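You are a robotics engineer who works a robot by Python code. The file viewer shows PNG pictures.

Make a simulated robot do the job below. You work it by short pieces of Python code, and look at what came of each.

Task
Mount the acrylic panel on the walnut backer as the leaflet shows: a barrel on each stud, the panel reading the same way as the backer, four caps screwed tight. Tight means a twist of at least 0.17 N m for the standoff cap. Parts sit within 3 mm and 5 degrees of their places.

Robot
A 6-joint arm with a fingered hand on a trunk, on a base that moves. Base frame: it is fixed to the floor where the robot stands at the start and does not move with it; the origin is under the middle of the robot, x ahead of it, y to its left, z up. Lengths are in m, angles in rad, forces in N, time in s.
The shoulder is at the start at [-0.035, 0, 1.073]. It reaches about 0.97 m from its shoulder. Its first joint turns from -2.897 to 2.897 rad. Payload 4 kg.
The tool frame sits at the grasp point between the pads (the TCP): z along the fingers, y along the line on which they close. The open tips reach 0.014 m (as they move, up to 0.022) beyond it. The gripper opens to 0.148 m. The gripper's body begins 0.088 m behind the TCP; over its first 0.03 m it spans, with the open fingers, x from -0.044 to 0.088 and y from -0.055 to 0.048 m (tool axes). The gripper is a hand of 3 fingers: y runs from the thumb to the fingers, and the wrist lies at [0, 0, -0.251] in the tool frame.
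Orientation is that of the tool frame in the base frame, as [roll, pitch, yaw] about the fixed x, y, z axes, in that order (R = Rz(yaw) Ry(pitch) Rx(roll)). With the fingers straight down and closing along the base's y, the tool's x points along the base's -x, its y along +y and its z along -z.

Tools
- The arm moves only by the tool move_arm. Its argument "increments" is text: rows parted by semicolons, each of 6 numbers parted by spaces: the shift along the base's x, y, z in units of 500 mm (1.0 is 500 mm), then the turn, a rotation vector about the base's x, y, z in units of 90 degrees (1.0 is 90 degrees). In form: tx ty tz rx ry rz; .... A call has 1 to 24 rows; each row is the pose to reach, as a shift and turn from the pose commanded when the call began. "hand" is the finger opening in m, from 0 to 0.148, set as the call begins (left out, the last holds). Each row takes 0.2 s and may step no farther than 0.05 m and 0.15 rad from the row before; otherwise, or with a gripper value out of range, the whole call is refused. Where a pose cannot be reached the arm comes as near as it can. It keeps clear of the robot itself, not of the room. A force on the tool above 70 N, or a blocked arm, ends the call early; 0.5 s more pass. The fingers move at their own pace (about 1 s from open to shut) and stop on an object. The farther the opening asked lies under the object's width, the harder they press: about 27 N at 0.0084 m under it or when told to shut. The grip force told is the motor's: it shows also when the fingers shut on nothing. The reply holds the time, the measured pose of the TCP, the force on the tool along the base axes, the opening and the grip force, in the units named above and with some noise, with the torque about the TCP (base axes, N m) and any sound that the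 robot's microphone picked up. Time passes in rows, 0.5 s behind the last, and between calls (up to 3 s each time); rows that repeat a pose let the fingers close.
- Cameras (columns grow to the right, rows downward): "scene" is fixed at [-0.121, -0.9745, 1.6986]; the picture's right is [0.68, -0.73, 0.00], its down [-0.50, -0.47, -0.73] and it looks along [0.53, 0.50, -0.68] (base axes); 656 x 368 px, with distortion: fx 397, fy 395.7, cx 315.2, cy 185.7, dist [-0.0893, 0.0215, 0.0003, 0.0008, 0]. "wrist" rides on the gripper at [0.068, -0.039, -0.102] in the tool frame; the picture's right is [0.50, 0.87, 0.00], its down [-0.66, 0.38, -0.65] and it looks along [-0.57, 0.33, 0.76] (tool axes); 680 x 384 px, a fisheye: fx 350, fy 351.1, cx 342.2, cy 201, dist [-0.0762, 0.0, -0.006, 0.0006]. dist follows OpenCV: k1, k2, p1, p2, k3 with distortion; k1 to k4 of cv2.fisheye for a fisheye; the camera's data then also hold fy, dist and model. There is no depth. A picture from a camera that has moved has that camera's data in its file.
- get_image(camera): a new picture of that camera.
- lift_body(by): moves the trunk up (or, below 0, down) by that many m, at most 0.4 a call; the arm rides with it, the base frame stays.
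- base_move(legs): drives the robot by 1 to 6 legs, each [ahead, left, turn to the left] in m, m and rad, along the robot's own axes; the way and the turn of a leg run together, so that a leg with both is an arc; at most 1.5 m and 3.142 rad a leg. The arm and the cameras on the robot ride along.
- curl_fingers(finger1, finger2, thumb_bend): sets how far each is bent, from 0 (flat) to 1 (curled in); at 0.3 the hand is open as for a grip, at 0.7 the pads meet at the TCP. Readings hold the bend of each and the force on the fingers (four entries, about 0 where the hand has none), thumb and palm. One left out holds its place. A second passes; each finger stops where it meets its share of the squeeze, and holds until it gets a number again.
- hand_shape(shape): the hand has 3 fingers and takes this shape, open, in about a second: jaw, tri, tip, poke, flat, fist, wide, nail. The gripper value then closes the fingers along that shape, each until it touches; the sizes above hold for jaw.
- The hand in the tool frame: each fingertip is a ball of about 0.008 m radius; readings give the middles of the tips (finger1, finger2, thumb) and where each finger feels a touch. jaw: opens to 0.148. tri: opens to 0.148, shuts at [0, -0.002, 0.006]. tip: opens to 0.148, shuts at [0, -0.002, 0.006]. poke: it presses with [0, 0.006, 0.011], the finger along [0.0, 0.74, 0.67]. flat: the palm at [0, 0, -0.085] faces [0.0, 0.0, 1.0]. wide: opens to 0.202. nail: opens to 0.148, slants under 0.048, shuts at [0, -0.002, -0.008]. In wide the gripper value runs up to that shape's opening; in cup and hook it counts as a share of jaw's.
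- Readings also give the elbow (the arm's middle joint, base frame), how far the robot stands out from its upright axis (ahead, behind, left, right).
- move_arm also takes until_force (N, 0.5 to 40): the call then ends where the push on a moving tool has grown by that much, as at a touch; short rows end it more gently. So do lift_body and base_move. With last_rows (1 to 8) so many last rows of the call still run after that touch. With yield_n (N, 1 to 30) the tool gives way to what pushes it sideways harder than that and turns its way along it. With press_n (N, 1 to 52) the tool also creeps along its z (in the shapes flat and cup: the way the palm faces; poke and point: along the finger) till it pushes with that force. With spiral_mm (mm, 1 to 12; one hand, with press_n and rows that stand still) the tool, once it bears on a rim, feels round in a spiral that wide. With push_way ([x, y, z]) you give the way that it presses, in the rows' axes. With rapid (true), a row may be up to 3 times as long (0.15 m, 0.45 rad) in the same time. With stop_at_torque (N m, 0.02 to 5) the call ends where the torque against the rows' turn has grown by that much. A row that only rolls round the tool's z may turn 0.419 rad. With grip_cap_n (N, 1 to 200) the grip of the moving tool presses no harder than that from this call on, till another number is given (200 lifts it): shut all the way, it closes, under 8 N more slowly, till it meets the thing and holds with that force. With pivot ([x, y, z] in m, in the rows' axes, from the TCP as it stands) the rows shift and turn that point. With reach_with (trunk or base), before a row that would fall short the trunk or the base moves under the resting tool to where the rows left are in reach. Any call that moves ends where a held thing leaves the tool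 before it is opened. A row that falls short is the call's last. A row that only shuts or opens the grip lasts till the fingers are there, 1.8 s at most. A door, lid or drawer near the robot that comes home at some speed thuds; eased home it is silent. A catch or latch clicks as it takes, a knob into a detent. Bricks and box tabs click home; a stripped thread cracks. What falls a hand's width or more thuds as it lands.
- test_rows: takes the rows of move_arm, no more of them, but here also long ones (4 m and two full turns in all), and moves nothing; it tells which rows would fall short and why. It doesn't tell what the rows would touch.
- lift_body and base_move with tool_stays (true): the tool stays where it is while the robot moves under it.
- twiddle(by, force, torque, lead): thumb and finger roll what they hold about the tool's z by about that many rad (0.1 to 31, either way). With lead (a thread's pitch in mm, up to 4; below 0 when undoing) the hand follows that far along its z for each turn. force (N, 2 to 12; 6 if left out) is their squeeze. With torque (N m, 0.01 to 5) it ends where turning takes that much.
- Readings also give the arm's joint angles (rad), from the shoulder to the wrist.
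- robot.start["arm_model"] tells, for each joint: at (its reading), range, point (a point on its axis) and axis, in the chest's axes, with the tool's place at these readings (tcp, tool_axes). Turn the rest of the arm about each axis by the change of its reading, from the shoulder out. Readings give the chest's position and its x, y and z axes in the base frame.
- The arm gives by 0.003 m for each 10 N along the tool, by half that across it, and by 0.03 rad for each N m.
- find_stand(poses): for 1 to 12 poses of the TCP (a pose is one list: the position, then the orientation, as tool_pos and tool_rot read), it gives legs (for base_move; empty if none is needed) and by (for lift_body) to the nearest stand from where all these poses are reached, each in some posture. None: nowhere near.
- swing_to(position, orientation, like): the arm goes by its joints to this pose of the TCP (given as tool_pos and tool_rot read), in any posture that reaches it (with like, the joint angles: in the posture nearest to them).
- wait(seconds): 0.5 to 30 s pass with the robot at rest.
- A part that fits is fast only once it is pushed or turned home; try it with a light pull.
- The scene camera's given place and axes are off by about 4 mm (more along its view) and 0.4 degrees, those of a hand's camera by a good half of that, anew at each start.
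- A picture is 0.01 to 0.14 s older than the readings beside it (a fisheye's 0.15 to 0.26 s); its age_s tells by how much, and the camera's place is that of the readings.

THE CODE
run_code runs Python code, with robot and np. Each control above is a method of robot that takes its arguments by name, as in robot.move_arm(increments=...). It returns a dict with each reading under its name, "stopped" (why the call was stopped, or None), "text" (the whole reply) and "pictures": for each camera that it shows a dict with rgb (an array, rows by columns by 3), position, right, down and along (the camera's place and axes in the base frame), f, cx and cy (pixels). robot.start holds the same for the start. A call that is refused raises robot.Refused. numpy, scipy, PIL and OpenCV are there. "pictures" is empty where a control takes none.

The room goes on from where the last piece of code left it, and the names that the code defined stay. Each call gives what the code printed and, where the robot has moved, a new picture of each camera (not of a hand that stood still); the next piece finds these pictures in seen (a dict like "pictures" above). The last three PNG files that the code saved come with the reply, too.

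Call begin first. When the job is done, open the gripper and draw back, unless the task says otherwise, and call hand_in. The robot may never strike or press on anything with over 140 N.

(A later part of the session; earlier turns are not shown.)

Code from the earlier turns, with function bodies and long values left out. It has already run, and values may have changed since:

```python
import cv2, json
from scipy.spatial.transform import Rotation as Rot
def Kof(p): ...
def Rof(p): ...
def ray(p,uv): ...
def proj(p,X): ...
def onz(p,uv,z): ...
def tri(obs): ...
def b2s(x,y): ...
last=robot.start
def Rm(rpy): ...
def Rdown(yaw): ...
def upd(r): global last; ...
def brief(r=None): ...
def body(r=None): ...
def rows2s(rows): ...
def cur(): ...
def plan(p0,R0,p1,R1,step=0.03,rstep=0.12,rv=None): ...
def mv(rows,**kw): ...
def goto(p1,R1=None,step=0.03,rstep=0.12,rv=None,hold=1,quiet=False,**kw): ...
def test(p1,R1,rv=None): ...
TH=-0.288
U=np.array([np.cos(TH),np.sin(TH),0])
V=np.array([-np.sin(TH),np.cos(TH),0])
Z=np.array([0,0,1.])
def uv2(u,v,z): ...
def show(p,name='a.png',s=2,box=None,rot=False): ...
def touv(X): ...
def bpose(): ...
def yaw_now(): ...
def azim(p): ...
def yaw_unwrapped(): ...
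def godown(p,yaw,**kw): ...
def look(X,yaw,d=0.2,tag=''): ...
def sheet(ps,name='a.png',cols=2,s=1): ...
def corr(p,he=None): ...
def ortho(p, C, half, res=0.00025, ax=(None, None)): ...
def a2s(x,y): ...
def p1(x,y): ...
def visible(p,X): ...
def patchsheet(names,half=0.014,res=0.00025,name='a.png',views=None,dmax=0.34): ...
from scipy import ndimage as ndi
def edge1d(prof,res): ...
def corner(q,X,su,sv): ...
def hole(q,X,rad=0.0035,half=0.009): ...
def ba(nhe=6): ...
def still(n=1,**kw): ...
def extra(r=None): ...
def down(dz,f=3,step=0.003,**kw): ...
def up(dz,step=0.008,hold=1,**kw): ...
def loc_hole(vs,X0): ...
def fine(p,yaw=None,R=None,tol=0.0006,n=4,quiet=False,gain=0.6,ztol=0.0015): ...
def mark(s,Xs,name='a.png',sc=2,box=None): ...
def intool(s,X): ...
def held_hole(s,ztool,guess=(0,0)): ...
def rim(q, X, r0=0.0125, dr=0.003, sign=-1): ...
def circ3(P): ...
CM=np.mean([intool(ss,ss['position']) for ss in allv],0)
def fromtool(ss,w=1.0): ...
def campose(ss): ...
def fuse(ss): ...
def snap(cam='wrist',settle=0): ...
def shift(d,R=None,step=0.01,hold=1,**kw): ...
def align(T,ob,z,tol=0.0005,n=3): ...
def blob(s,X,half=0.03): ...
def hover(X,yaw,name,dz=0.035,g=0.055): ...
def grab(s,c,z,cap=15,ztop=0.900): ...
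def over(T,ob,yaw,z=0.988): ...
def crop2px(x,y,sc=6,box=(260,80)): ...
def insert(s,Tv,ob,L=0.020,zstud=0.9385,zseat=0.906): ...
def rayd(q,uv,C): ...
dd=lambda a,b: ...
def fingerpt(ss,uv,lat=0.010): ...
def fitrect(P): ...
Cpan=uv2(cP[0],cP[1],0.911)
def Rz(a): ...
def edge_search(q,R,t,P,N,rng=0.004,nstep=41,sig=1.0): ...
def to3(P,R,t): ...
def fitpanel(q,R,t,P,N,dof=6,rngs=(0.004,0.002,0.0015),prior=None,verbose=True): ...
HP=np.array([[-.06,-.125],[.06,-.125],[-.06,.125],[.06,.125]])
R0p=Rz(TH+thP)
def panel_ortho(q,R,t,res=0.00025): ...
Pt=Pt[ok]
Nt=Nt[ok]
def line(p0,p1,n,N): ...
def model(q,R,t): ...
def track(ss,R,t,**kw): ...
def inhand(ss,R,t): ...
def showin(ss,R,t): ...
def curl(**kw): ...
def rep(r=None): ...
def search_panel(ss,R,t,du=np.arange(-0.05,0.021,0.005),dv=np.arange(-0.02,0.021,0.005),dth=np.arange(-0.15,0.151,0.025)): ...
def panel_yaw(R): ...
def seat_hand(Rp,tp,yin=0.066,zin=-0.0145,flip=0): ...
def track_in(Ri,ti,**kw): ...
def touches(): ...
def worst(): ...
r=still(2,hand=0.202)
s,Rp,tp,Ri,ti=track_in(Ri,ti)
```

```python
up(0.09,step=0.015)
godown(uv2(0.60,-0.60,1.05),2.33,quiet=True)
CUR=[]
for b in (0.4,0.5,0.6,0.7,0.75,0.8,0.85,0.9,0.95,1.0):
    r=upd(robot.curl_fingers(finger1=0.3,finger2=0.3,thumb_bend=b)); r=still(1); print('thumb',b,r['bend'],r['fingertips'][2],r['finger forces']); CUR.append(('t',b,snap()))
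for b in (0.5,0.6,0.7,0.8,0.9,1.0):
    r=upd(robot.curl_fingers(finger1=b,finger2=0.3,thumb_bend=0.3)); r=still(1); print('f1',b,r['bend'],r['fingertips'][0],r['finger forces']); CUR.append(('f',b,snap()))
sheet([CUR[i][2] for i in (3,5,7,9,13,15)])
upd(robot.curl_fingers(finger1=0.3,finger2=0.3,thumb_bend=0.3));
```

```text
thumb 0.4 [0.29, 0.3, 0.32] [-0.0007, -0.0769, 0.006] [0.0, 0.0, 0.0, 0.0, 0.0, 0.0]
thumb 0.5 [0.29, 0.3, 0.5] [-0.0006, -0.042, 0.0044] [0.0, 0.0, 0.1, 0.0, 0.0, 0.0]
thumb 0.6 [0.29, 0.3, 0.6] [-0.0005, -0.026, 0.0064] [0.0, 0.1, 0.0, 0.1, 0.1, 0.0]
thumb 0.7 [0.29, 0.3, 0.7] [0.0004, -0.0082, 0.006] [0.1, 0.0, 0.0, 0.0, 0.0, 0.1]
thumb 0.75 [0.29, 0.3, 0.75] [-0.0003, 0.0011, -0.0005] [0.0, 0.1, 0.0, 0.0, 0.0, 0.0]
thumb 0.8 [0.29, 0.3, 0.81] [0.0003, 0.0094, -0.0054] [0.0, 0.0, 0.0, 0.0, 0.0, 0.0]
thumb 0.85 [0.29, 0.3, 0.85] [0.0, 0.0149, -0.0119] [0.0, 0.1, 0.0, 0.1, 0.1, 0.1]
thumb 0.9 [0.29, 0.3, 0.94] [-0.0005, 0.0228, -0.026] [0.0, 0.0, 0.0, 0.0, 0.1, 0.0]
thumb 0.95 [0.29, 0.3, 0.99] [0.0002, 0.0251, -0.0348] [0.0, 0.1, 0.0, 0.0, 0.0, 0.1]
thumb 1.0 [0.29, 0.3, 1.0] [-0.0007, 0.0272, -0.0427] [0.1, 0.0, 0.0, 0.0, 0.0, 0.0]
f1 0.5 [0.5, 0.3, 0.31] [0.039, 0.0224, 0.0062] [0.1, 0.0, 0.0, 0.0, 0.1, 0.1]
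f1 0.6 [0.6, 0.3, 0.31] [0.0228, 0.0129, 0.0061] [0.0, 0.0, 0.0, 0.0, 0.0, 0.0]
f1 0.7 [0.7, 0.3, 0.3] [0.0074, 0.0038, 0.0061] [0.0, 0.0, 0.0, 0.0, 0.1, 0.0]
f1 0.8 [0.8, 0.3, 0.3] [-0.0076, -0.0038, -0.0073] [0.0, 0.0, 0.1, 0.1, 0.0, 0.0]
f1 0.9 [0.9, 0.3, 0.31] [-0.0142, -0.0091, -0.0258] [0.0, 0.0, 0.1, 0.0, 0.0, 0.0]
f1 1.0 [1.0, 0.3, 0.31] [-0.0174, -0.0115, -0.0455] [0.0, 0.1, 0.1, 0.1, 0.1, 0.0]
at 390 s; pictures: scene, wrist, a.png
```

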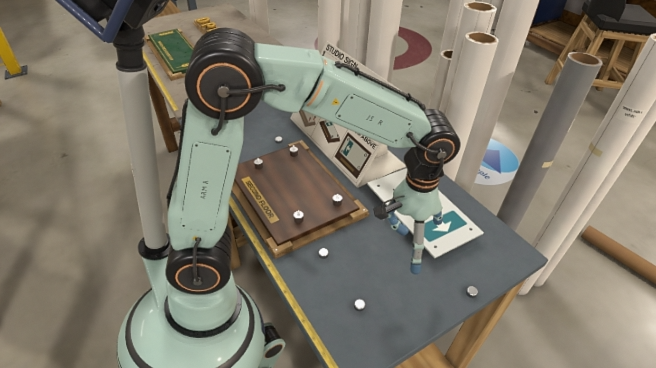

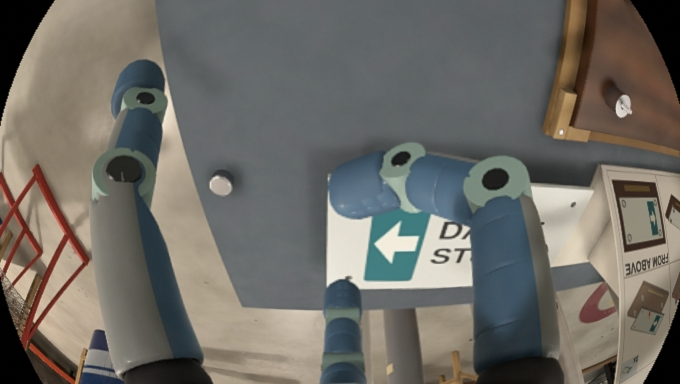

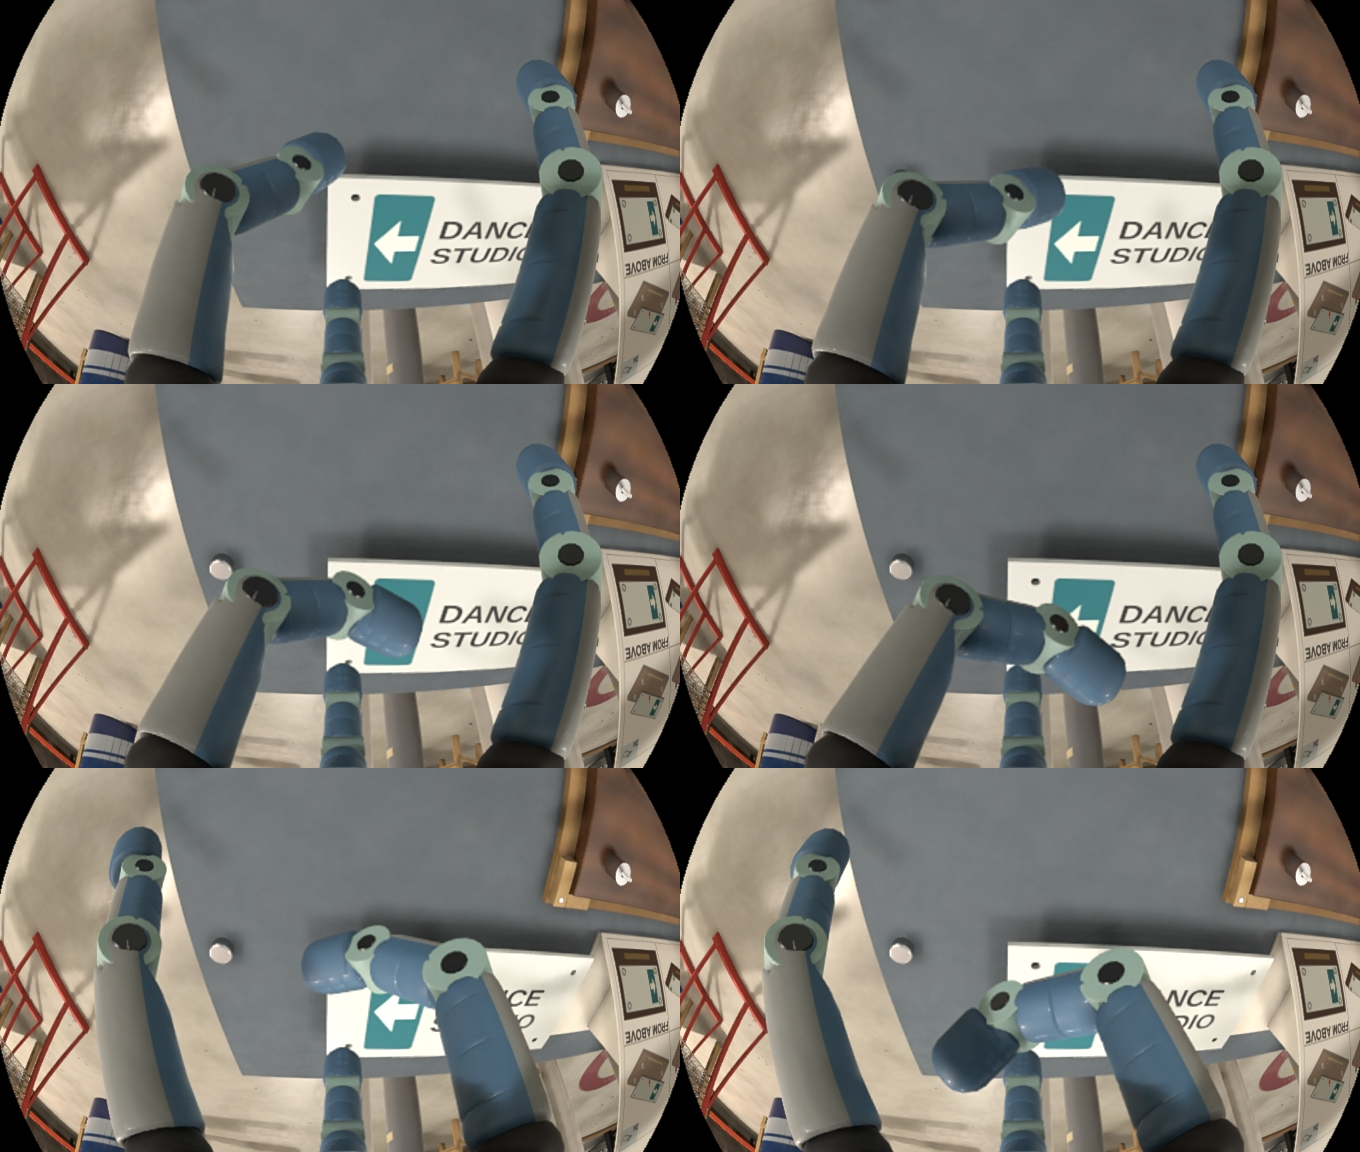

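```python
upd(robot.hand_shape(shape='jaw')); still(1,hand=0.148)
def lowpose(az,tilt):
    # camera looks along table azimuth az; tool leans by tilt from the vertical
    h=np.cos(az)*U+np.sin(az)*V; ax=np.cross(h,Z)
    return Rot.from_rotvec(tilt*ax).as_matrix()@Rdown(TH+az+np.pi-0.524)
def tipsz(p,R): return (np.array(last['fingertips'])@R.T+p)
LV=[]
for p,az in [(uv2(0.66,-0.62,0.95),0.6),(uv2(0.635,-0.53,0.945),0.05)]:
    R=lowpose(az,0.58); print(touv(tipsz(p,R)),touv(p+R@CM),test(p,R).split('\n')[0])
    goto(p+0.05*Z,R,quiet=True); goto(p,R,until_force=5); LV.append(snap(settle=0.6)); up(0.04,step=0.02)
show(LV[0],'a.png',4,(150,130,540,300)); show(LV[1],'b.png',4,(150,130,600,300))
```

```text
[[ 0.5941 -0.5786  0.9223]
 [ 0.7199 -0.5793  0.9904]
 [ 0.6747 -0.6965  0.9217]] [ 0.5597 -0.6887  0.9921] would fall short: row 3 (row 3: joint 6 at its end (1 is at the shoulder); short by 0.004 m and 0.035 rad; another posture of the arm reaches the last pose; with reach_with the robot looks for a place from which the rows are in reach)
t 395.4 pos [0.4582, -0.7806, 0.9669] rot [2.826, 0.487, 2.852] F [0.6, 0.0, 0.0] T [0.02, 0.01, 0.01] gap 0.1482 grip 0.0 stop None
[[ 0.6005 -0.4603  0.9173]
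 [ 0.7073 -0.5266  0.9854]
 [ 0.6076 -0.6029  0.9167]] [ 0.5136 -0.5362  0.9871] every row is in reach
t 400.9 pos [0.4586, -0.6866, 0.944] rot [2.823, 0.488, 2.302] F [0.6, -0.6, -0.3] T [0.04, -0.02, 0.01] gap 0.1482 grip 0.1 stop None
at 402 s; pictures: scene, wrist, a.png, b.png
```

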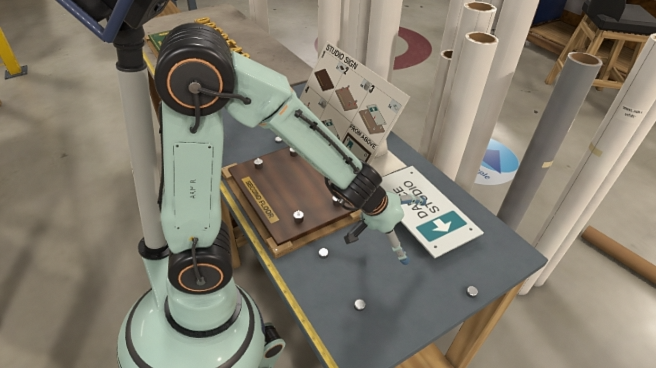

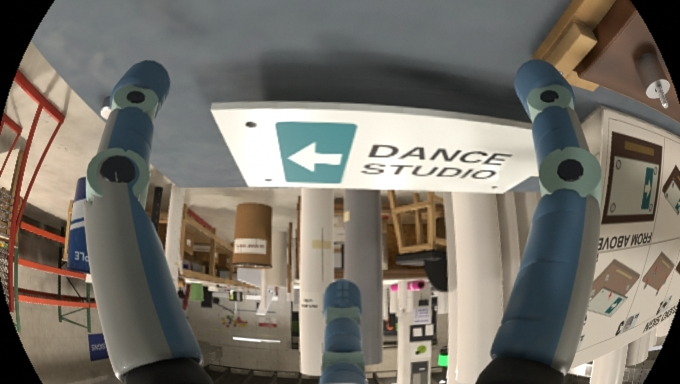

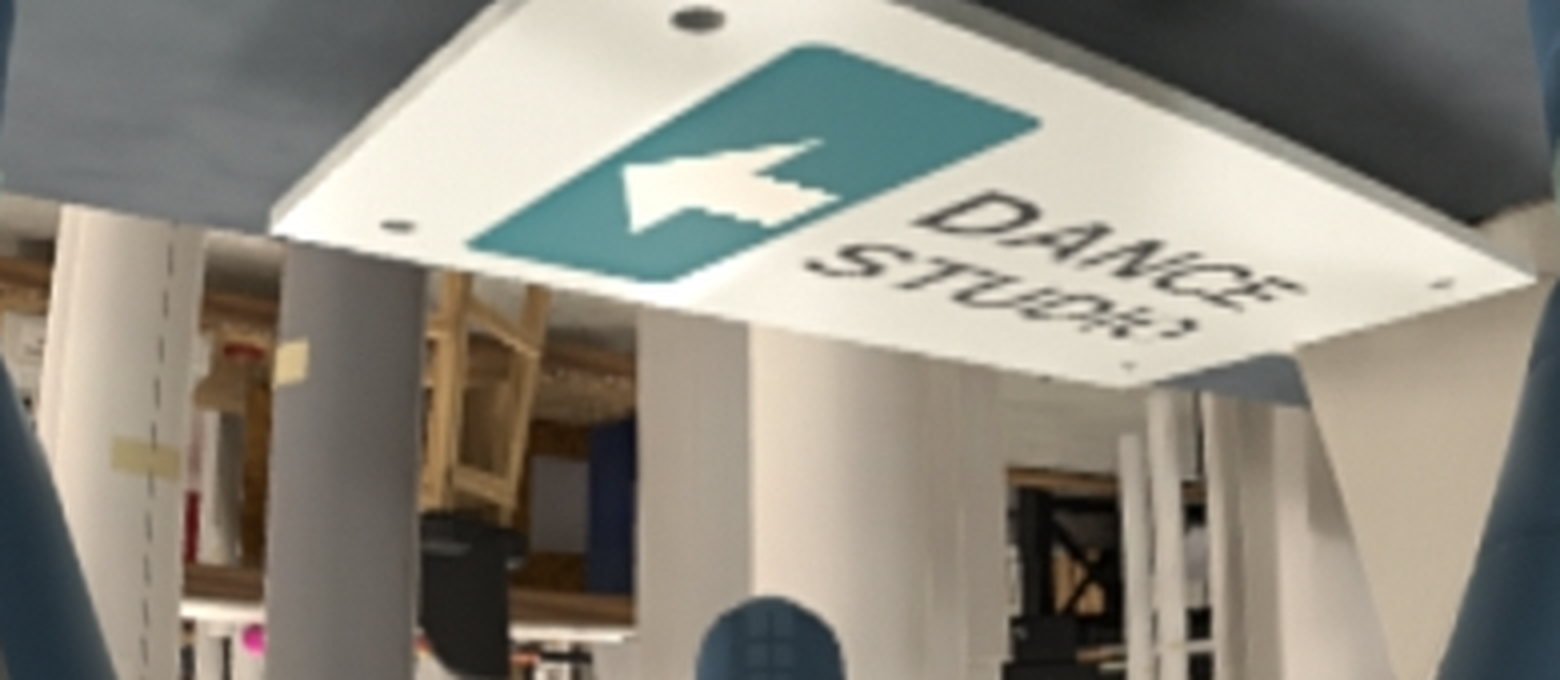

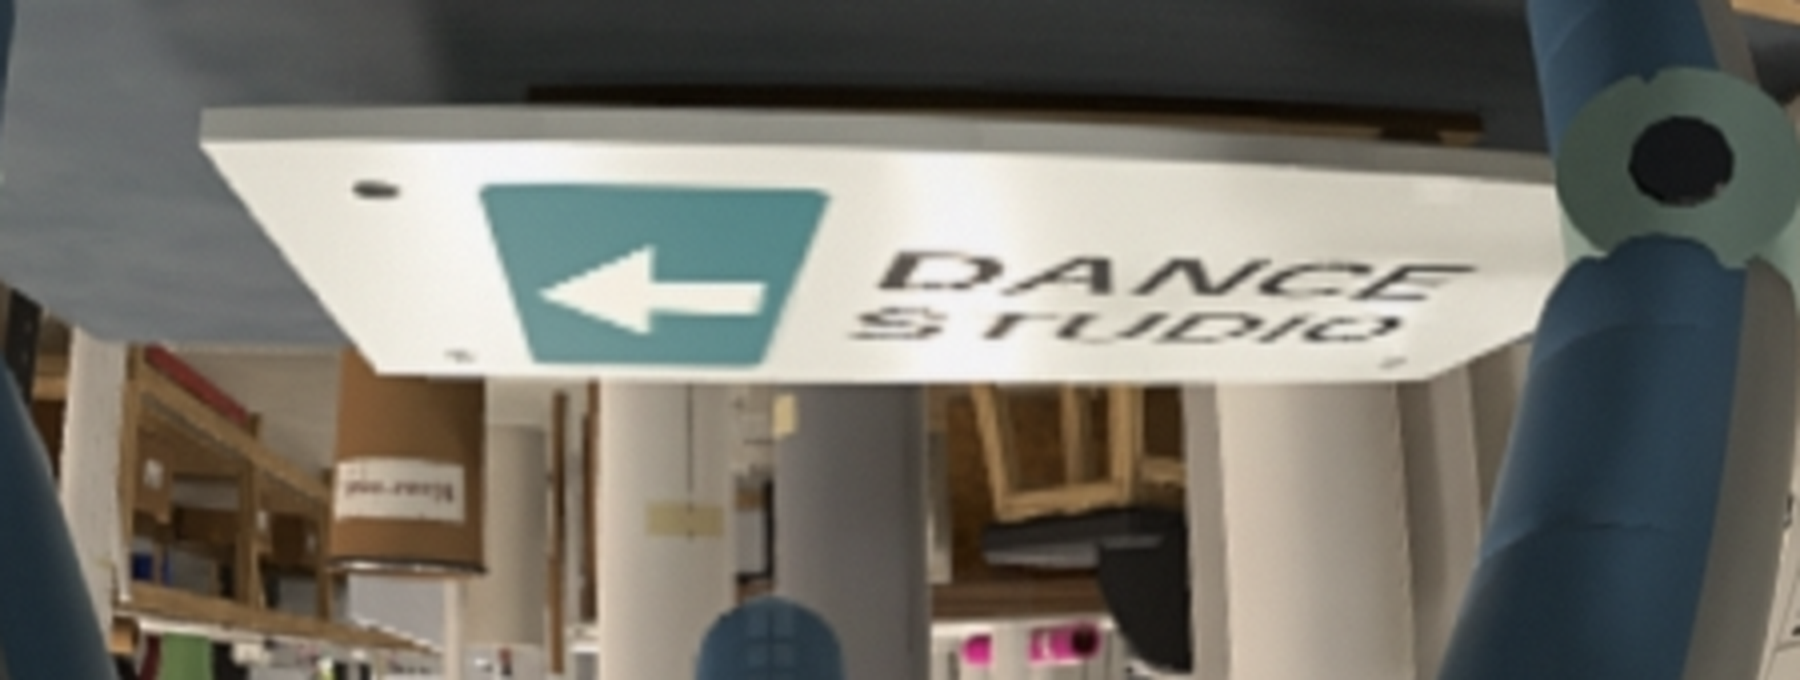

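```python
q=corr(LV[1])
for uv,z in [((528,88),0.88),((1480,115),0.88),((1382,128),0.884),((1440,130),0.884)]: print(uv,touv(onz(q,crop2px(*uv,4,(150,130)),z)))
print('edge top',touv(onz(q,crop2px(800,146,4,(150,130)),0.911)),[touv(onz(q,crop2px(800,113,4,(150,130)),z))[0] for z in (0.905,0.906)])
print('tubes',touv(tri([(corr(LV[0]),crop2px(292,362,4,(150,130))),(corr(LV[1]),crop2px(785,415,4,(150,130)))])[0]),touv(tri([(corr(LV[0]),crop2px(640,400,4,(150,130))),(corr(LV[1]),crop2px(1190,450,4,(150,130)))])[0]),touv(tri([(corr(LV[0]),crop2px(755,450,4,(150,130))),(corr(LV[1]),crop2px(1225,500,4,(150,130)))])[0]))
up(0.05,step=0.02)
yw=panel_yaw(Rp)+np.pi
goto(np.r_[tp[:2],1.0]-0.1*U,Rdown(yw),quiet=True)
still(1,hand=0.136)
godown(np.r_[tp[:2],0.945],yw); s=snap(settle=0.5); Rp,tp=track(s,Rp,tp); Ri,ti=showin(s,Rp,tp); rep()
```

```text
(528, 88) [ 0.7539 -0.5675  0.88  ]
(1480, 115) [ 0.7503 -0.3698  0.88  ]
(1382, 128) [ 0.7517 -0.3956  0.884 ]
(1440, 130) [ 0.7507 -0.3813  0.884 ]
edge top [ 0.7043 -0.5203  0.911 ] [np.float64(0.7060135632566535), np.float64(0.7036511554185889)]
tubes [ 1.3688 -0.4797  0.827 ] [ 1.4047 -0.2084  0.8293] [ 1.1624 -0.278   0.899 ]
t 407.7 pos [0.6245, -0.6661, 0.9426] rot [-3.137, -0.001, 2.817] F [0.5, 0.1, 0.6] T [0.01, -0.02, -0.05] gap 0.1352 grip 0.1 stop None
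  n 914 med 0.32 t [ 0.7885 -0.4641  0.9107] rpy [-0.0032 -0.0005 -0.0386]
  in hand t [-0.8504 -1.0007 32.2252] rot [-0.0018 -0.0012  0.003 ]
jaw gap 0.1352 r [0.0756 0.0757 0.0766] z [0.0056 0.006  0.0061] ff [0.1, 0.0, 0.0, 0.0, 0.0, 0.1] grip 0.1 ['mean force: [0.32, -0.14, 0.2]']
at 408 s; pictures: scene, wrist
```

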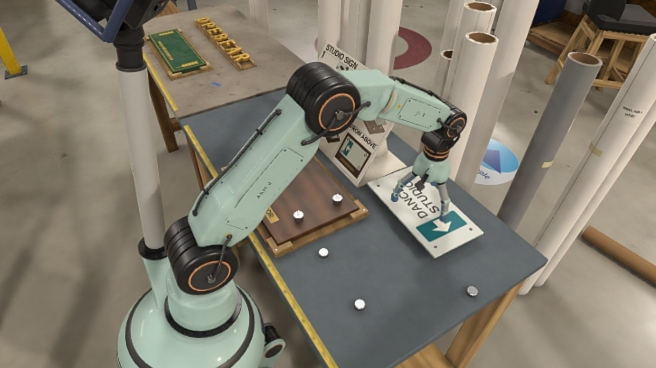

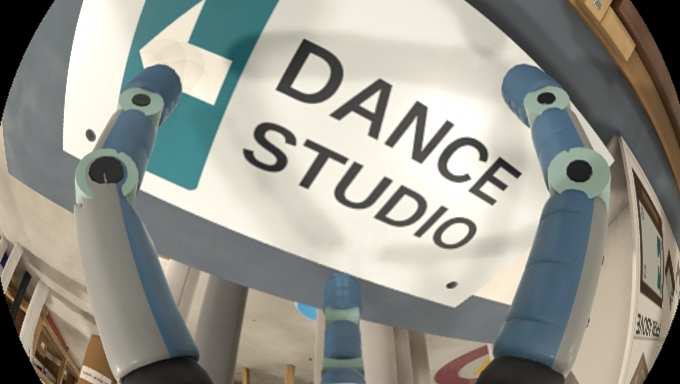

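```python
r=down(0.022,f=4,step=0.002); rep()
r=still(6,press_n=10); rep(); brief()
s,Rp,tp,Ri,ti=track_in(Ri,ti*np.array([1,1,0])+np.array([0,0,0.0145]))
d=uv2(0.808,-0.468,0)-np.r_[tp[:2],0]
for k in range(2):
    r=shift(d/2,step=0.003,hold=2,press_n=10); rep(); print(touv(r['wrist_force']))
    s,Rp,tp,Ri,ti=track_in(Ri,ti)
```

```text
jaw gap 0.1357 r [0.0756 0.0759 0.0756] z [0.0056 0.0053 0.0061] ff [0.2, 0.3, 0.0, 0.1, 0.3, 0.0] grip 0.2 ["stopped in row 11: the force on the tool changed by as much as was asked; the commanded pose now lies on the row's line, as far along as the tool got"]
jaw gap 0.1372 r [0.0756 0.0759 0.0756] z [0.0056 0.0053 0.0061] ff [5.4, 3.5, 0.1, 0.0, 1.9, 0.0] grip 0.1 ['mean force: [-0.3, -1.04, 9.49]', 'touch: [[0.0721, 0.0394, 0.0129], [-0.0705, 0.0401, 0.0128], [0.0007, -0.0805, 0.0133]]']
t 412.8 pos [0.6241, -0.6672, 0.9252] rot [3.138, 0.001, 2.82] F [0.4, -1.0, 10.7] T [0.24, 0.06, 0.01] gap 0.1372 grip 0.1 stop None
  n 917 med 0.33 t [ 0.7882 -0.4642  0.9109] rpy [-0.0022 -0.0013 -0.0376]
  in hand t [ 0.125  -1.7892 13.9821] rot [ 0.0046 -0.0009  0.0036]
jaw gap 0.1362 r [0.0771 0.0759 0.0756] z [0.0054 0.0053 0.0061] ff [4.7, 4.1, 0.0, 0.0, 2.4, 0.0] grip 0.0 ['mean force: [-3.01, 1.3, 9.43]', 'touch: [[0.0704, 0.0404, 0.0124], [-0.0701, 0.0413, 0.0134], [0.0006, -0.0808, 0.013]]']
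[-2.1839 -0.0212 11.4   ]
  n 402 med 0.53 t [ 0.796  -0.4646  0.9118] rpy [-0.0021 -0.0017 -0.0359]
  in hand t [ 1.1277 -0.697  13.354 ] rot [-0.001   0.0011  0.0032]
jaw gap 0.1342 r [0.076  0.0751 0.0756] z [0.0056 0.0059 0.0061] ff [3.5, 4.2, 0.0, 0.0, 1.2, 0.0] grip 0.0 ['mean force: [-3.01, 1.81, 9.31]', 'touch: [[0.0697, 0.0402, 0.0127], [-0.0681, 0.0423, 0.0132], [0.0006, -0.0787, 0.0133]]']
[-2.9083  1.0158  9.1   ]
  n 288 med 0.49 t [ 0.8056 -0.4661  0.9116] rpy [-0.0026  0.0032 -0.0365]
  in hand t [ 1.9933  0.4563 13.8116] rot [0.0039 0.003  0.0036]
at 416 s; pictures: scene, wrist
```

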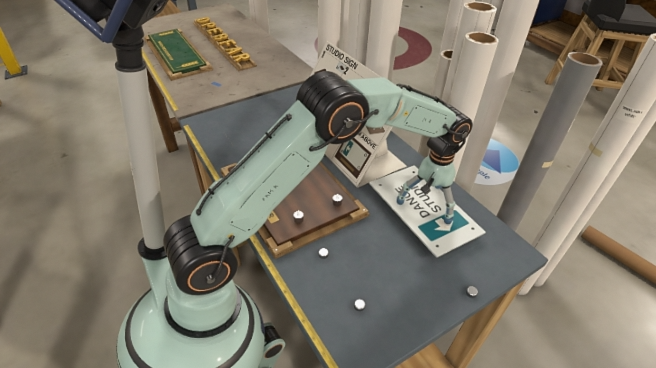

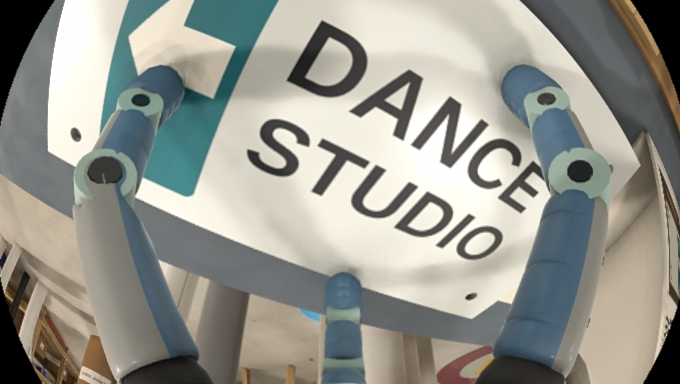

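```python
upd(robot.wait(seconds=0.5)); s,Rp,tp,Ri,ti=track_in(Ri,np.array([0.001,-0.001,0.014])); 
Rp,tp=search_panel(s,Rp,tp,du=np.arange(-0.02,0.021,0.004),dv=np.arange(-0.012,0.013,0.004),dth=[-0.02,0,0.02]); Rp,tp=track(s,Rp,tp); Ri,ti=showin(s,Rp,tp)
mark(s,list(to3(Pt[::6],Rp,tp))+list(to3(HP,Rp,tp)));
print(s['rgb'][...,0][150:250,300:400].max())
```

```text
n 301 med 0.51 t [ 0.8054 -0.4661  0.9117] rpy [-0.0059  0.0049 -0.0401]
  in hand t [ 2.2076  0.4715 13.7037] rot [0.0054 0.0028 0.0054]
(109.6989974975586, np.float64(-0.012), np.float64(0.0), 0)
  n 894 med 0.34 t [ 0.795  -0.4657  0.9116] rpy [-0.0052  0.0027 -0.0422]
  in hand t [12.6582  0.5142 13.7814] rot [0.0047 0.0005 0.0075]
255
at 417 s; pictures: scene, wrist, a.png
```

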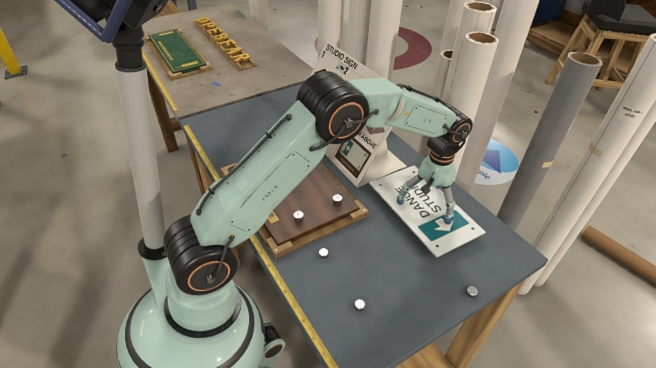

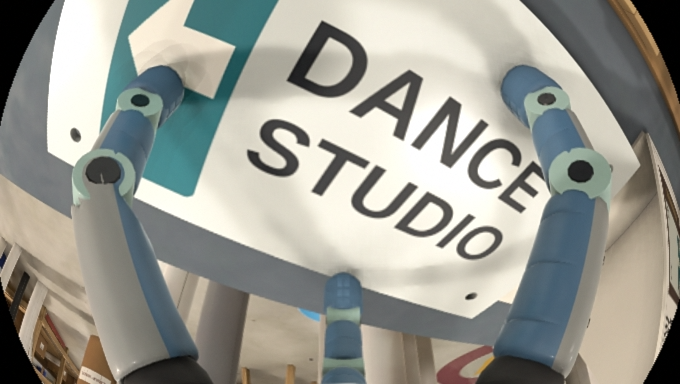

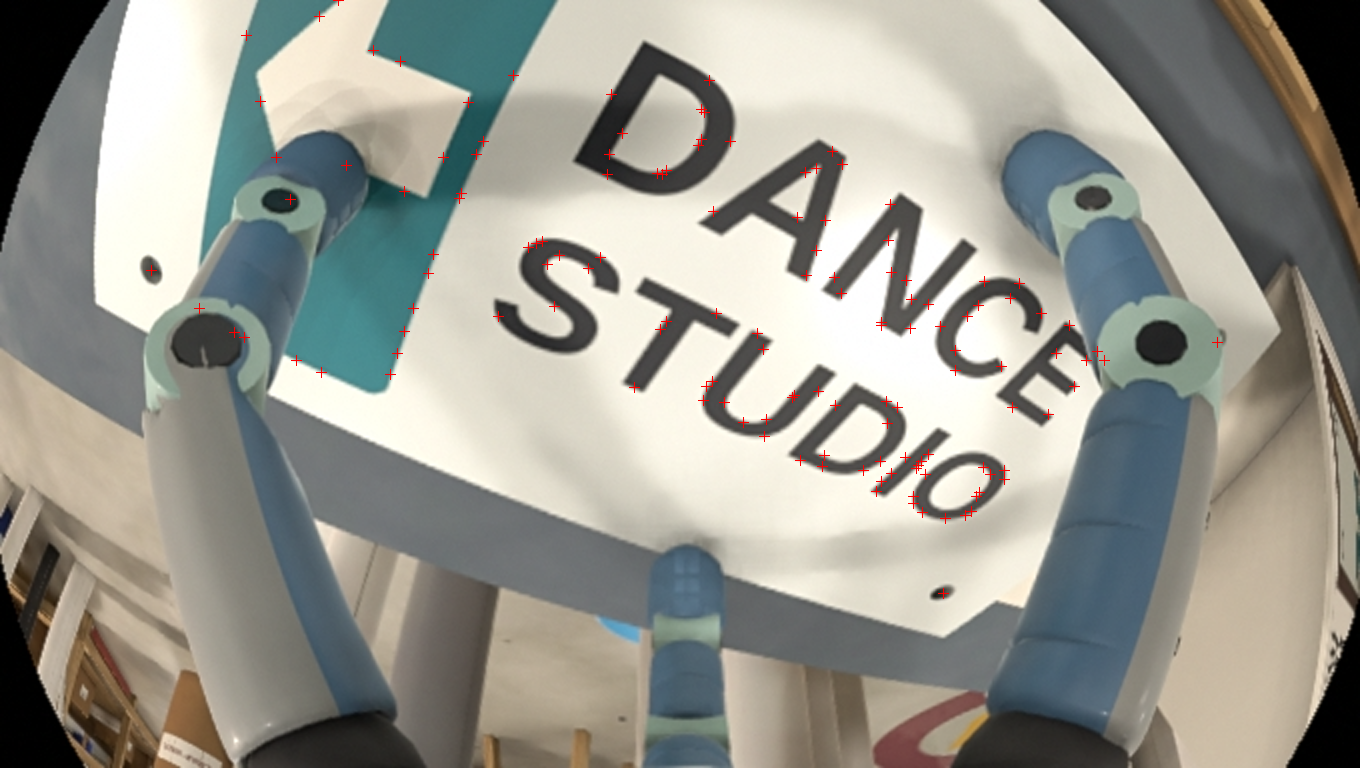

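```python
up(0.035,step=0.007)
LASTN=[0]
_fit=fitpanel
def count(ss,R,t):
    q=corr(ss); P,N=model(q,R,t); E,ok=edge_search(q,R,t,P,N,0.0015); return int((ok&(np.linalg.norm(E-P,axis=1)<0.0006)).sum())
def rtrack(ss,R,t,nmin=350):
    R1,t1=track(ss,R,t,rngs=(0.004,0.003,0.0015),verbose=False); n=count(ss,R1,t1)
    if n<nmin:
        R2,t2=search_panel(ss,R,t,du=np.arange(-0.024,0.025,0.004),dv=np.arange(-0.024,0.025,0.004),dth=np.arange(-0.2,0.201,0.025)); R2,t2=track(ss,R2,t2,rngs=(0.004,0.003,0.0015),verbose=False); n2=count(ss,R2,t2)
        if n2>n: R1,t1,n=R2,t2,n2
    LASTN[0]=n; print('  panel n',n,'t',touv(t1),'rpy',Rot.from_matrix(Rz(-TH)@R1).as_euler('xyz')); return R1,t1
def track_in(Ri,ti,settle=0):
    s=snap(settle=settle); Rt=Rm(s['tool_rot']); R,t=rtrack(s,Rt@Ri,s['tool_pos']+Rt@ti); Ri,ti=showin(s,R,t); return s,R,t,Ri,ti
def track_w(R,t,settle=0.5):
    s=snap(settle=settle); R,t=rtrack(s,R,t); Ri,ti=showin(s,R,t); return s,R,t,Ri,ti
still(1,grip_cap_n=16,hand=0.148)
for k in range(2): curl(finger1=0,finger2=0,thumb_bend=0.97)
s,Rp,tp,Ri,ti=track_w(Rp,tp)
YIN=-0.038
godown(tp-Rdown(panel_yaw(Rp)+np.pi)@np.array([0,YIN,0.02]),panel_yaw(Rp)+np.pi,quiet=True)
s,Rp,tp,Ri,ti=track_w(Rp,tp); rep()
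```

```text
{'finger1': 0, 'finger2': 0, 'thumb_bend': 0.97} bend [0.03, 0.03, 0.32] r [0.1108 0.1107 0.0279] z [-0.0111 -0.0108  0.0108] ff [0.0, 0.0, 0.1, 0.1, 0.0, 0.1] grip 0.0 ['mean force: [0.04, 0.16, 0.01]'] None
{'finger1': 0, 'finger2': 0, 'thumb_bend': 0.97} bend [0.02, 0.0, 0.89] r [0.1108 0.1141 0.0132] z [-0.0111 -0.0155 -0.0093] ff [0.0, 0.0, 0.1, 0.0, 0.0, 0.1] grip 0.0 ['mean force: [-0.17, -0.06, -0.26]'] None
  panel n 862 t [ 0.7947 -0.4654  0.9108] rpy [-0.0028 -0.0008 -0.0424]
  in hand t [13.6421  1.4664 44.6767] rot [-0.0007 -0.0019  0.0073]
  panel n 837 t [ 0.7939 -0.4654  0.9108] rpy [-0.0016 -0.001  -0.042 ]
  in hand t [ -0.2211 -39.0331  20.1197] rot [-0.0022 -0.0021 -0.0026]
fingers gap 0.0864 r [0.111  0.1161 0.0267] z [-0.0117 -0.0157 -0.0314] ff [0.0, 0.0, 0.0, 0.1, 0.0, 0.0] grip 0.0 ['mean force: [0.19, 0.21, 0.07]']
at 423 s; pictures: scene, wrist
```

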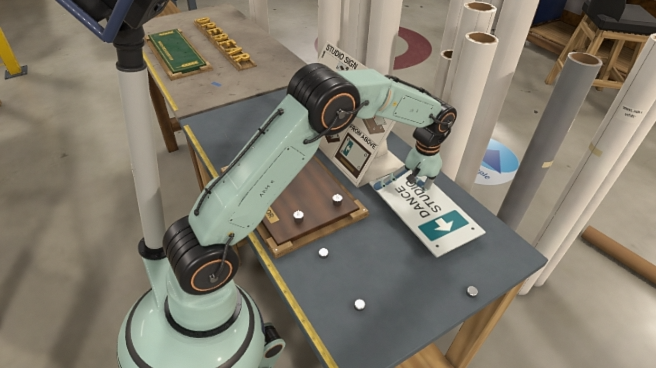

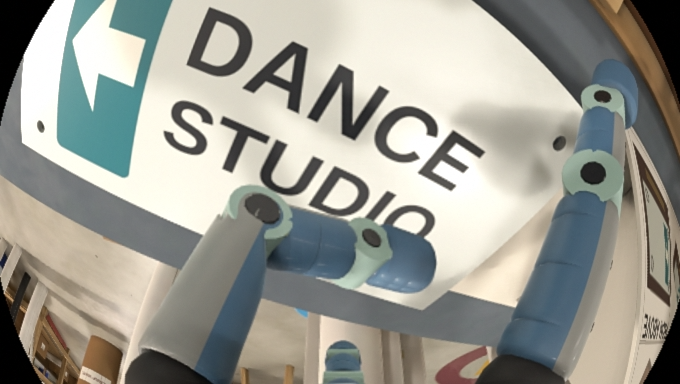

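```python
for k in range(2): curl(finger1=0,finger2=0,thumb_bend=1.0)
s,Rp,tp,Ri,ti=track_w(Rp,tp)
def thumbpt(ss,uv,lat=0.010):
    q=corr(ss);Rt=Rm(ss['tool_rot']); o=intool(ss,q['position']); d=Rt.T@ray(q,uv); P=o+(lat-o[0])/d[0]*d; return P[1:].round(4)
print(thumbpt(CUR[9][2],(1060-680,623-384)),thumbpt(CUR[9][2],(953-680,596-384)))
shift(Rm(s['tool_rot'])@(ti-np.array([0,YIN,0.001])),step=0.006,until_force=3)
s,Rp,tp,Ri,ti=track_w(Rp,tp)
r=shift(Rm(s['tool_rot'])@(ti-np.array([0,YIN,-0.0135])),step=0.002,until_force=2.5); print(r['stopped'])
s,Rp,tp,Ri,ti=track_w(Rp,tp); rep()
```

```text
{'finger1': 0, 'finger2': 0, 'thumb_bend': 1.0} bend [0.02, 0.0, 0.99] r [0.111  0.1161 0.0286] z [-0.0117 -0.0157 -0.0349] ff [0.0, 0.0, 0.1, 0.0, 0.1, 0.1] grip 0.1 ['mean force: [0.17, -0.31, -0.13]'] None
{'finger1': 0, 'finger2': 0, 'thumb_bend': 1.0} bend [0.02, 0.0, 0.99] r [0.111  0.1136 0.0286] z [-0.0117 -0.0146 -0.0349] ff [0.0, 0.0, 0.0, 0.0, 0.0, 0.1] grip 0.1 ['mean force: [-0.2, -0.01, -0.22]'] None
  panel n 856 t [ 0.7939 -0.4653  0.9108] rpy [-0.002  -0.001  -0.0421]
  in hand t [ -0.162  -38.9202  20.2083] rot [-0.0018 -0.0021 -0.0025]
[ 0.007  -0.0337] [-0.0252 -0.0397]
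  panel n 761 t [ 0.7947 -0.4654  0.9112] rpy [-0.0018  0.0008 -0.0409]
  in hand t [  0.2384 -36.8991   0.6756] rot [-0.0017 -0.0007 -0.0027]
None
  panel n 657 t [ 0.7945 -0.4657  0.9121] rpy [-0.0018  0.0003 -0.0418]
  in hand t [  0.092  -38.8703 -13.6855] rot [-0.0015 -0.0008 -0.0022]
fingers gap 0.0872 r [0.1103 0.1133 0.0286] z [-0.0117 -0.0139 -0.0349] ff [0.0, 0.0, 0.0, 0.1, 0.1, 0.0] grip 0.0 ['mean force: [-0.02, 0.32, 0.37]']
at 430 s; pictures: scene, wrist
```

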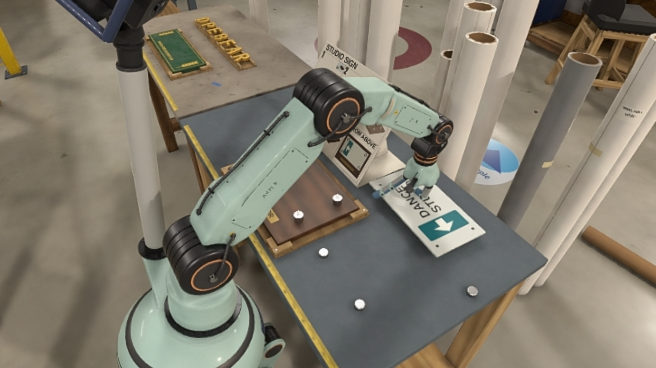

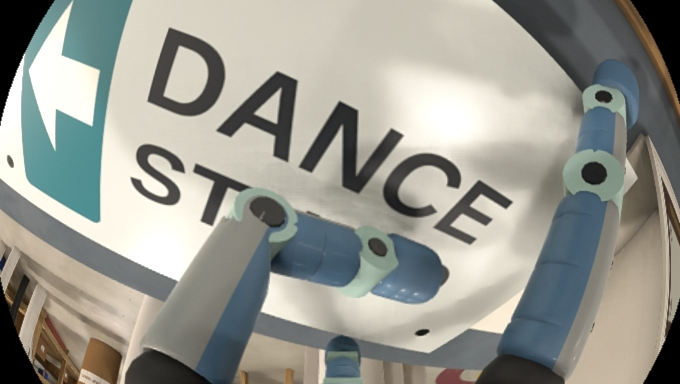

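```python
curl(finger1=0.1,finger2=0.1); curl(finger1=0.3,finger2=0.3); still(2); rep()
s,Rp,tp,Ri,ti=track_w(Rp,tp,0)
CR=uv2(0.810,-0.468,0.911)
def turn_step(dth,n=4,dz=0.0):
    global s,Rp,tp,Ri,ti
    p0=s['tool_pos']; arm=p0-tp; arm[2]=0; e=CR-tp; e[2]=dz
    rows=[np.r_[e*(i+1)/n+Rz(dth*(i+1)/n)@arm-arm,0,0,dth*(i+1)/n] for i in range(n)]
    r=mv(rows+[rows[-1]]*2); rep(); print('  T',r['wrist_torque'],r['stopped'])
    s,Rp,tp,Ri,ti=track_in(Ri,ti)
turn_step(0.0,5)
turn_step(-0.3,5)
```

```text
{'finger1': 0.1, 'finger2': 0.1} bend [0.05, 0.12, 0.99] r [0.108  0.1026 0.0282] z [-0.0106 -0.006  -0.0344] ff [2.2, 3.4, 0.0, 0.1, 0.0, 0.1] grip 3.0 ['mean force: [0.77, 0.1, 0.95]', 'touch: [[0.0843, 0.0509, -0.0139], [-0.0801, 0.0488, -0.0141], -]'] None
{'finger1': 0.3, 'finger2': 0.3} bend [0.08, 0.12, 0.99] r [0.1059 0.1026 0.0289] z [-0.0093 -0.006  -0.0335] ff [5.3, 5.5, 0.0, 0.0, 0.1, 0.0] grip 5.8 ['mean force: [0.43, 1.38, 2.46]', 'touch: [[0.0831, 0.0493, -0.0132], [-0.0799, 0.0481, -0.0126], -]'] None
fingers gap 0.0838 r [0.1059 0.1026 0.0289] z [-0.0093 -0.006  -0.0335] ff [5.3, 5.4, 0.0, 0.0, 0.1, 0.0] grip 5.1 ['mean force: [0.48, 1.79, 2.92]', 'touch: [[0.0839, 0.05, -0.013], [-0.079, 0.0477, -0.0129], -]']
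  panel n 675 t [ 0.7921 -0.4667  0.9113] rpy [-0.0028  0.0024 -0.0375]
  in hand t [  1.2204 -40.7104 -12.7034] rot [ 0.0021 -0.0004 -0.0065]
fingers gap 0.0843 r [0.1082 0.1017 0.0289] z [-0.009  -0.0053 -0.0335] ff [5.7, 4.4, 0.0, 0.0, 0.0, 0.0] grip 5.2 ['mean force: [-1.27, 0.49, 3.63]', 'touch: [[0.0846, 0.0499, -0.0122], [-0.0787, 0.0485, -0.0139], -]']
  T [0.14, -0.04, 0.0] None
  panel n 687 t [ 0.8064 -0.4692  0.911 ] rpy [-0.0025 -0.0003 -0.0469]
  in hand t [  3.3366 -41.5245 -12.1208] rot [ 0.0028 -0.0022  0.0027]
fingers gap 0.0847 r [0.1071 0.1017 0.0289] z [-0.0087 -0.0053 -0.0335] ff [6.2, 4.6, 0.0, 0.0, 0.0, 0.1] grip 5.3 ['mean force: [-1.21, 1.21, 5.17]', 'touch: [[0.086, 0.0503, -0.0135], [-0.0786, 0.0476, -0.0129], -]']
  T [0.24, -0.15, 0.18] None
  panel n 667 t [ 0.8133 -0.4694  0.9119] rpy [-0.0045  0.0043 -0.3235]
  in hand t [  2.3878 -41.397  -12.7726] rot [ 0.0057  0.0013 -0.01  ]
at 436 s; pictures: scene, wrist
```

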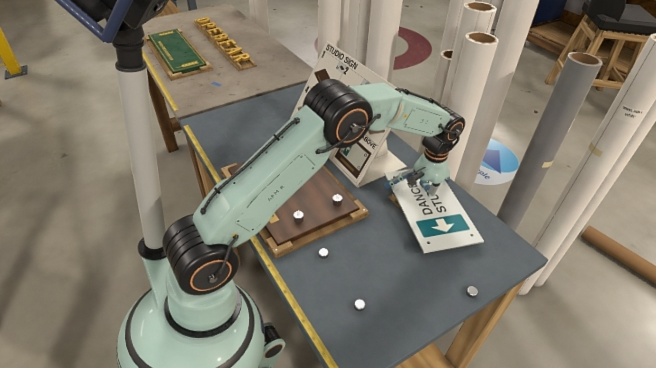

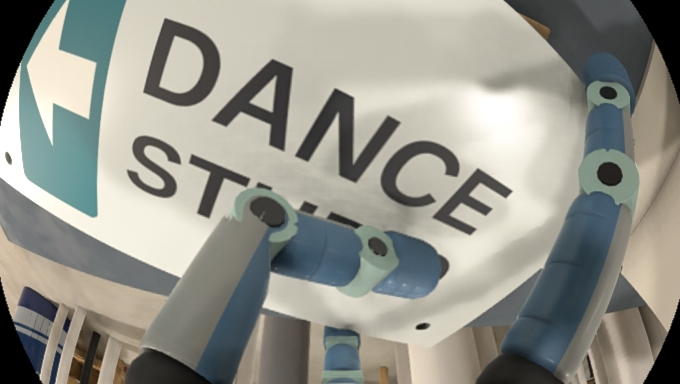

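```python
def meanF():
    for e in extra():
        if e.startswith('mean force'): return np.array(eval(e[11:]))
    return np.array(last['wrist_force'])
def pang(): return panel_yaw(Rz(-TH)@Rp)
for k in range(3):
    fz=meanF()[2]; dz=float(np.clip((fz-2.5)*0.0005,0,0.0012)) if ti[2]<-0.0085 else 0
    turn_step(-0.3,4,dz)
    if LASTN[0]<350 or np.linalg.norm((tp-CR)[:2])>0.008 or worst()>-0.007: print('check'); break
show(snap('scene'),'a.png',5,(340,130,520,290))
```

```text
fingers gap 0.0841 r [0.106  0.1017 0.0289] z [-0.0087 -0.0053 -0.0335] ff [5.4, 4.9, 0.1, 0.1, 0.0, 0.1] grip 5.5 ['mean force: [-0.87, 0.03, 2.84]', 'touch: [[0.0852, 0.0495, -0.012], [-0.0791, 0.0475, -0.0131], -]']
  T [0.16, -0.06, 0.02] None
  panel n 658 t [ 0.81   -0.4684  0.9108] rpy [-0.0017  0.     -0.6237]
  in hand t [  1.8014 -42.1212 -11.8639] rot [ 0.003  -0.0026 -0.0131]
fingers gap 0.0839 r [0.1062 0.1017 0.0289] z [-0.0076 -0.0053 -0.0335] ff [5.3, 4.6, 0.0, 0.0, 0.1, 0.0] grip 5.0 ['mean force: [-0.49, 0.4, 2.1]', 'touch: [[0.0848, 0.0491, -0.0128], [-0.0793, 0.0478, -0.0112], -]']
  T [0.07, -0.1, 0.07] None
  panel n 646 t [ 0.8116 -0.4689  0.9119] rpy [-0.002   0.0004 -0.924 ]
  in hand t [  1.4642 -41.9111 -11.5335] rot [ 0.004  -0.004  -0.0156]
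fingers gap 0.084 r [0.1056 0.1017 0.0289] z [-0.0088 -0.0053 -0.0335] ff [5.6, 4.9, 0.1, 0.0, 0.0, 0.1] grip 4.9 ['mean force: [-0.24, 1.1, 3.68]', 'touch: [[0.0851, 0.0488, -0.0126], [-0.0795, 0.0486, -0.0127], -]']
  T [0.11, -0.18, 0.16] None
  panel n 658 t [ 0.8096 -0.4674  0.91  ] rpy [ 0.0025  0.0028 -1.2262]
  in hand t [  1.7459 -41.9782 -11.3642] rot [ 0.001  -0.0002 -0.0138]
at 440 s; pictures: scene, wrist, a.png
```

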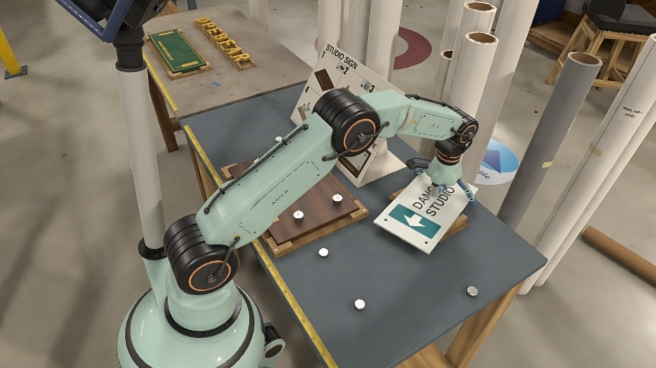

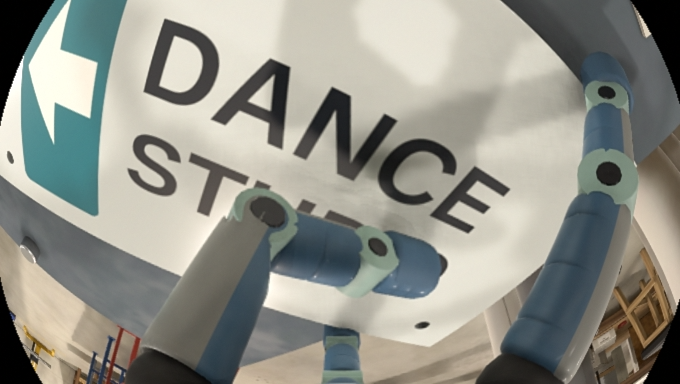

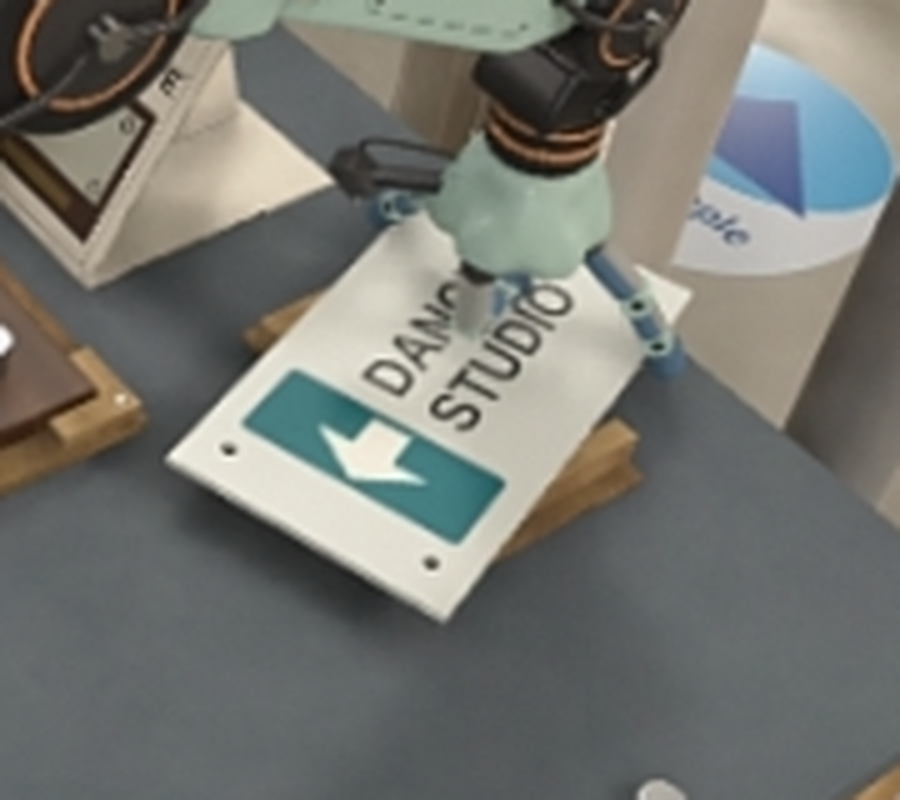

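```python
sc=snap('scene')
f5=lambda x,y,z: onz(sc,crop2px(x,y,5,(340,130)),z)
H=to3(HP,Rp,tp); e=[H[0]-f5(229,449,0.911),H[1]-f5(431,564,0.911)]; print(touv(np.array(e))); e=np.mean(e,0)
for n,xy in [('R rail far inner',(615,418)),('R rail far outer',(637,437)),('R rail outer mid',(540,492)),('L rail near outer',(261,322)),('L rail outer mid',(320,292))]: print(n,touv(f5(*xy,0.9055)+e))
show(sc,'a.png',12,(380,180,480,250))
```

```text
[[-0.0091 -0.0016 -0.0011]
 [-0.009   0.0006 -0.0015]]
R rail far inner [ 0.8735 -0.5391  0.9042]
R rail far outer [ 0.8736 -0.5557  0.9042]
R rail outer mid [ 0.7991 -0.5574  0.9042]
L rail near outer [ 0.7516 -0.3795  0.9042]
L rail outer mid [ 0.7973 -0.3772  0.9042]
at 440 s; pictures: a.png
```

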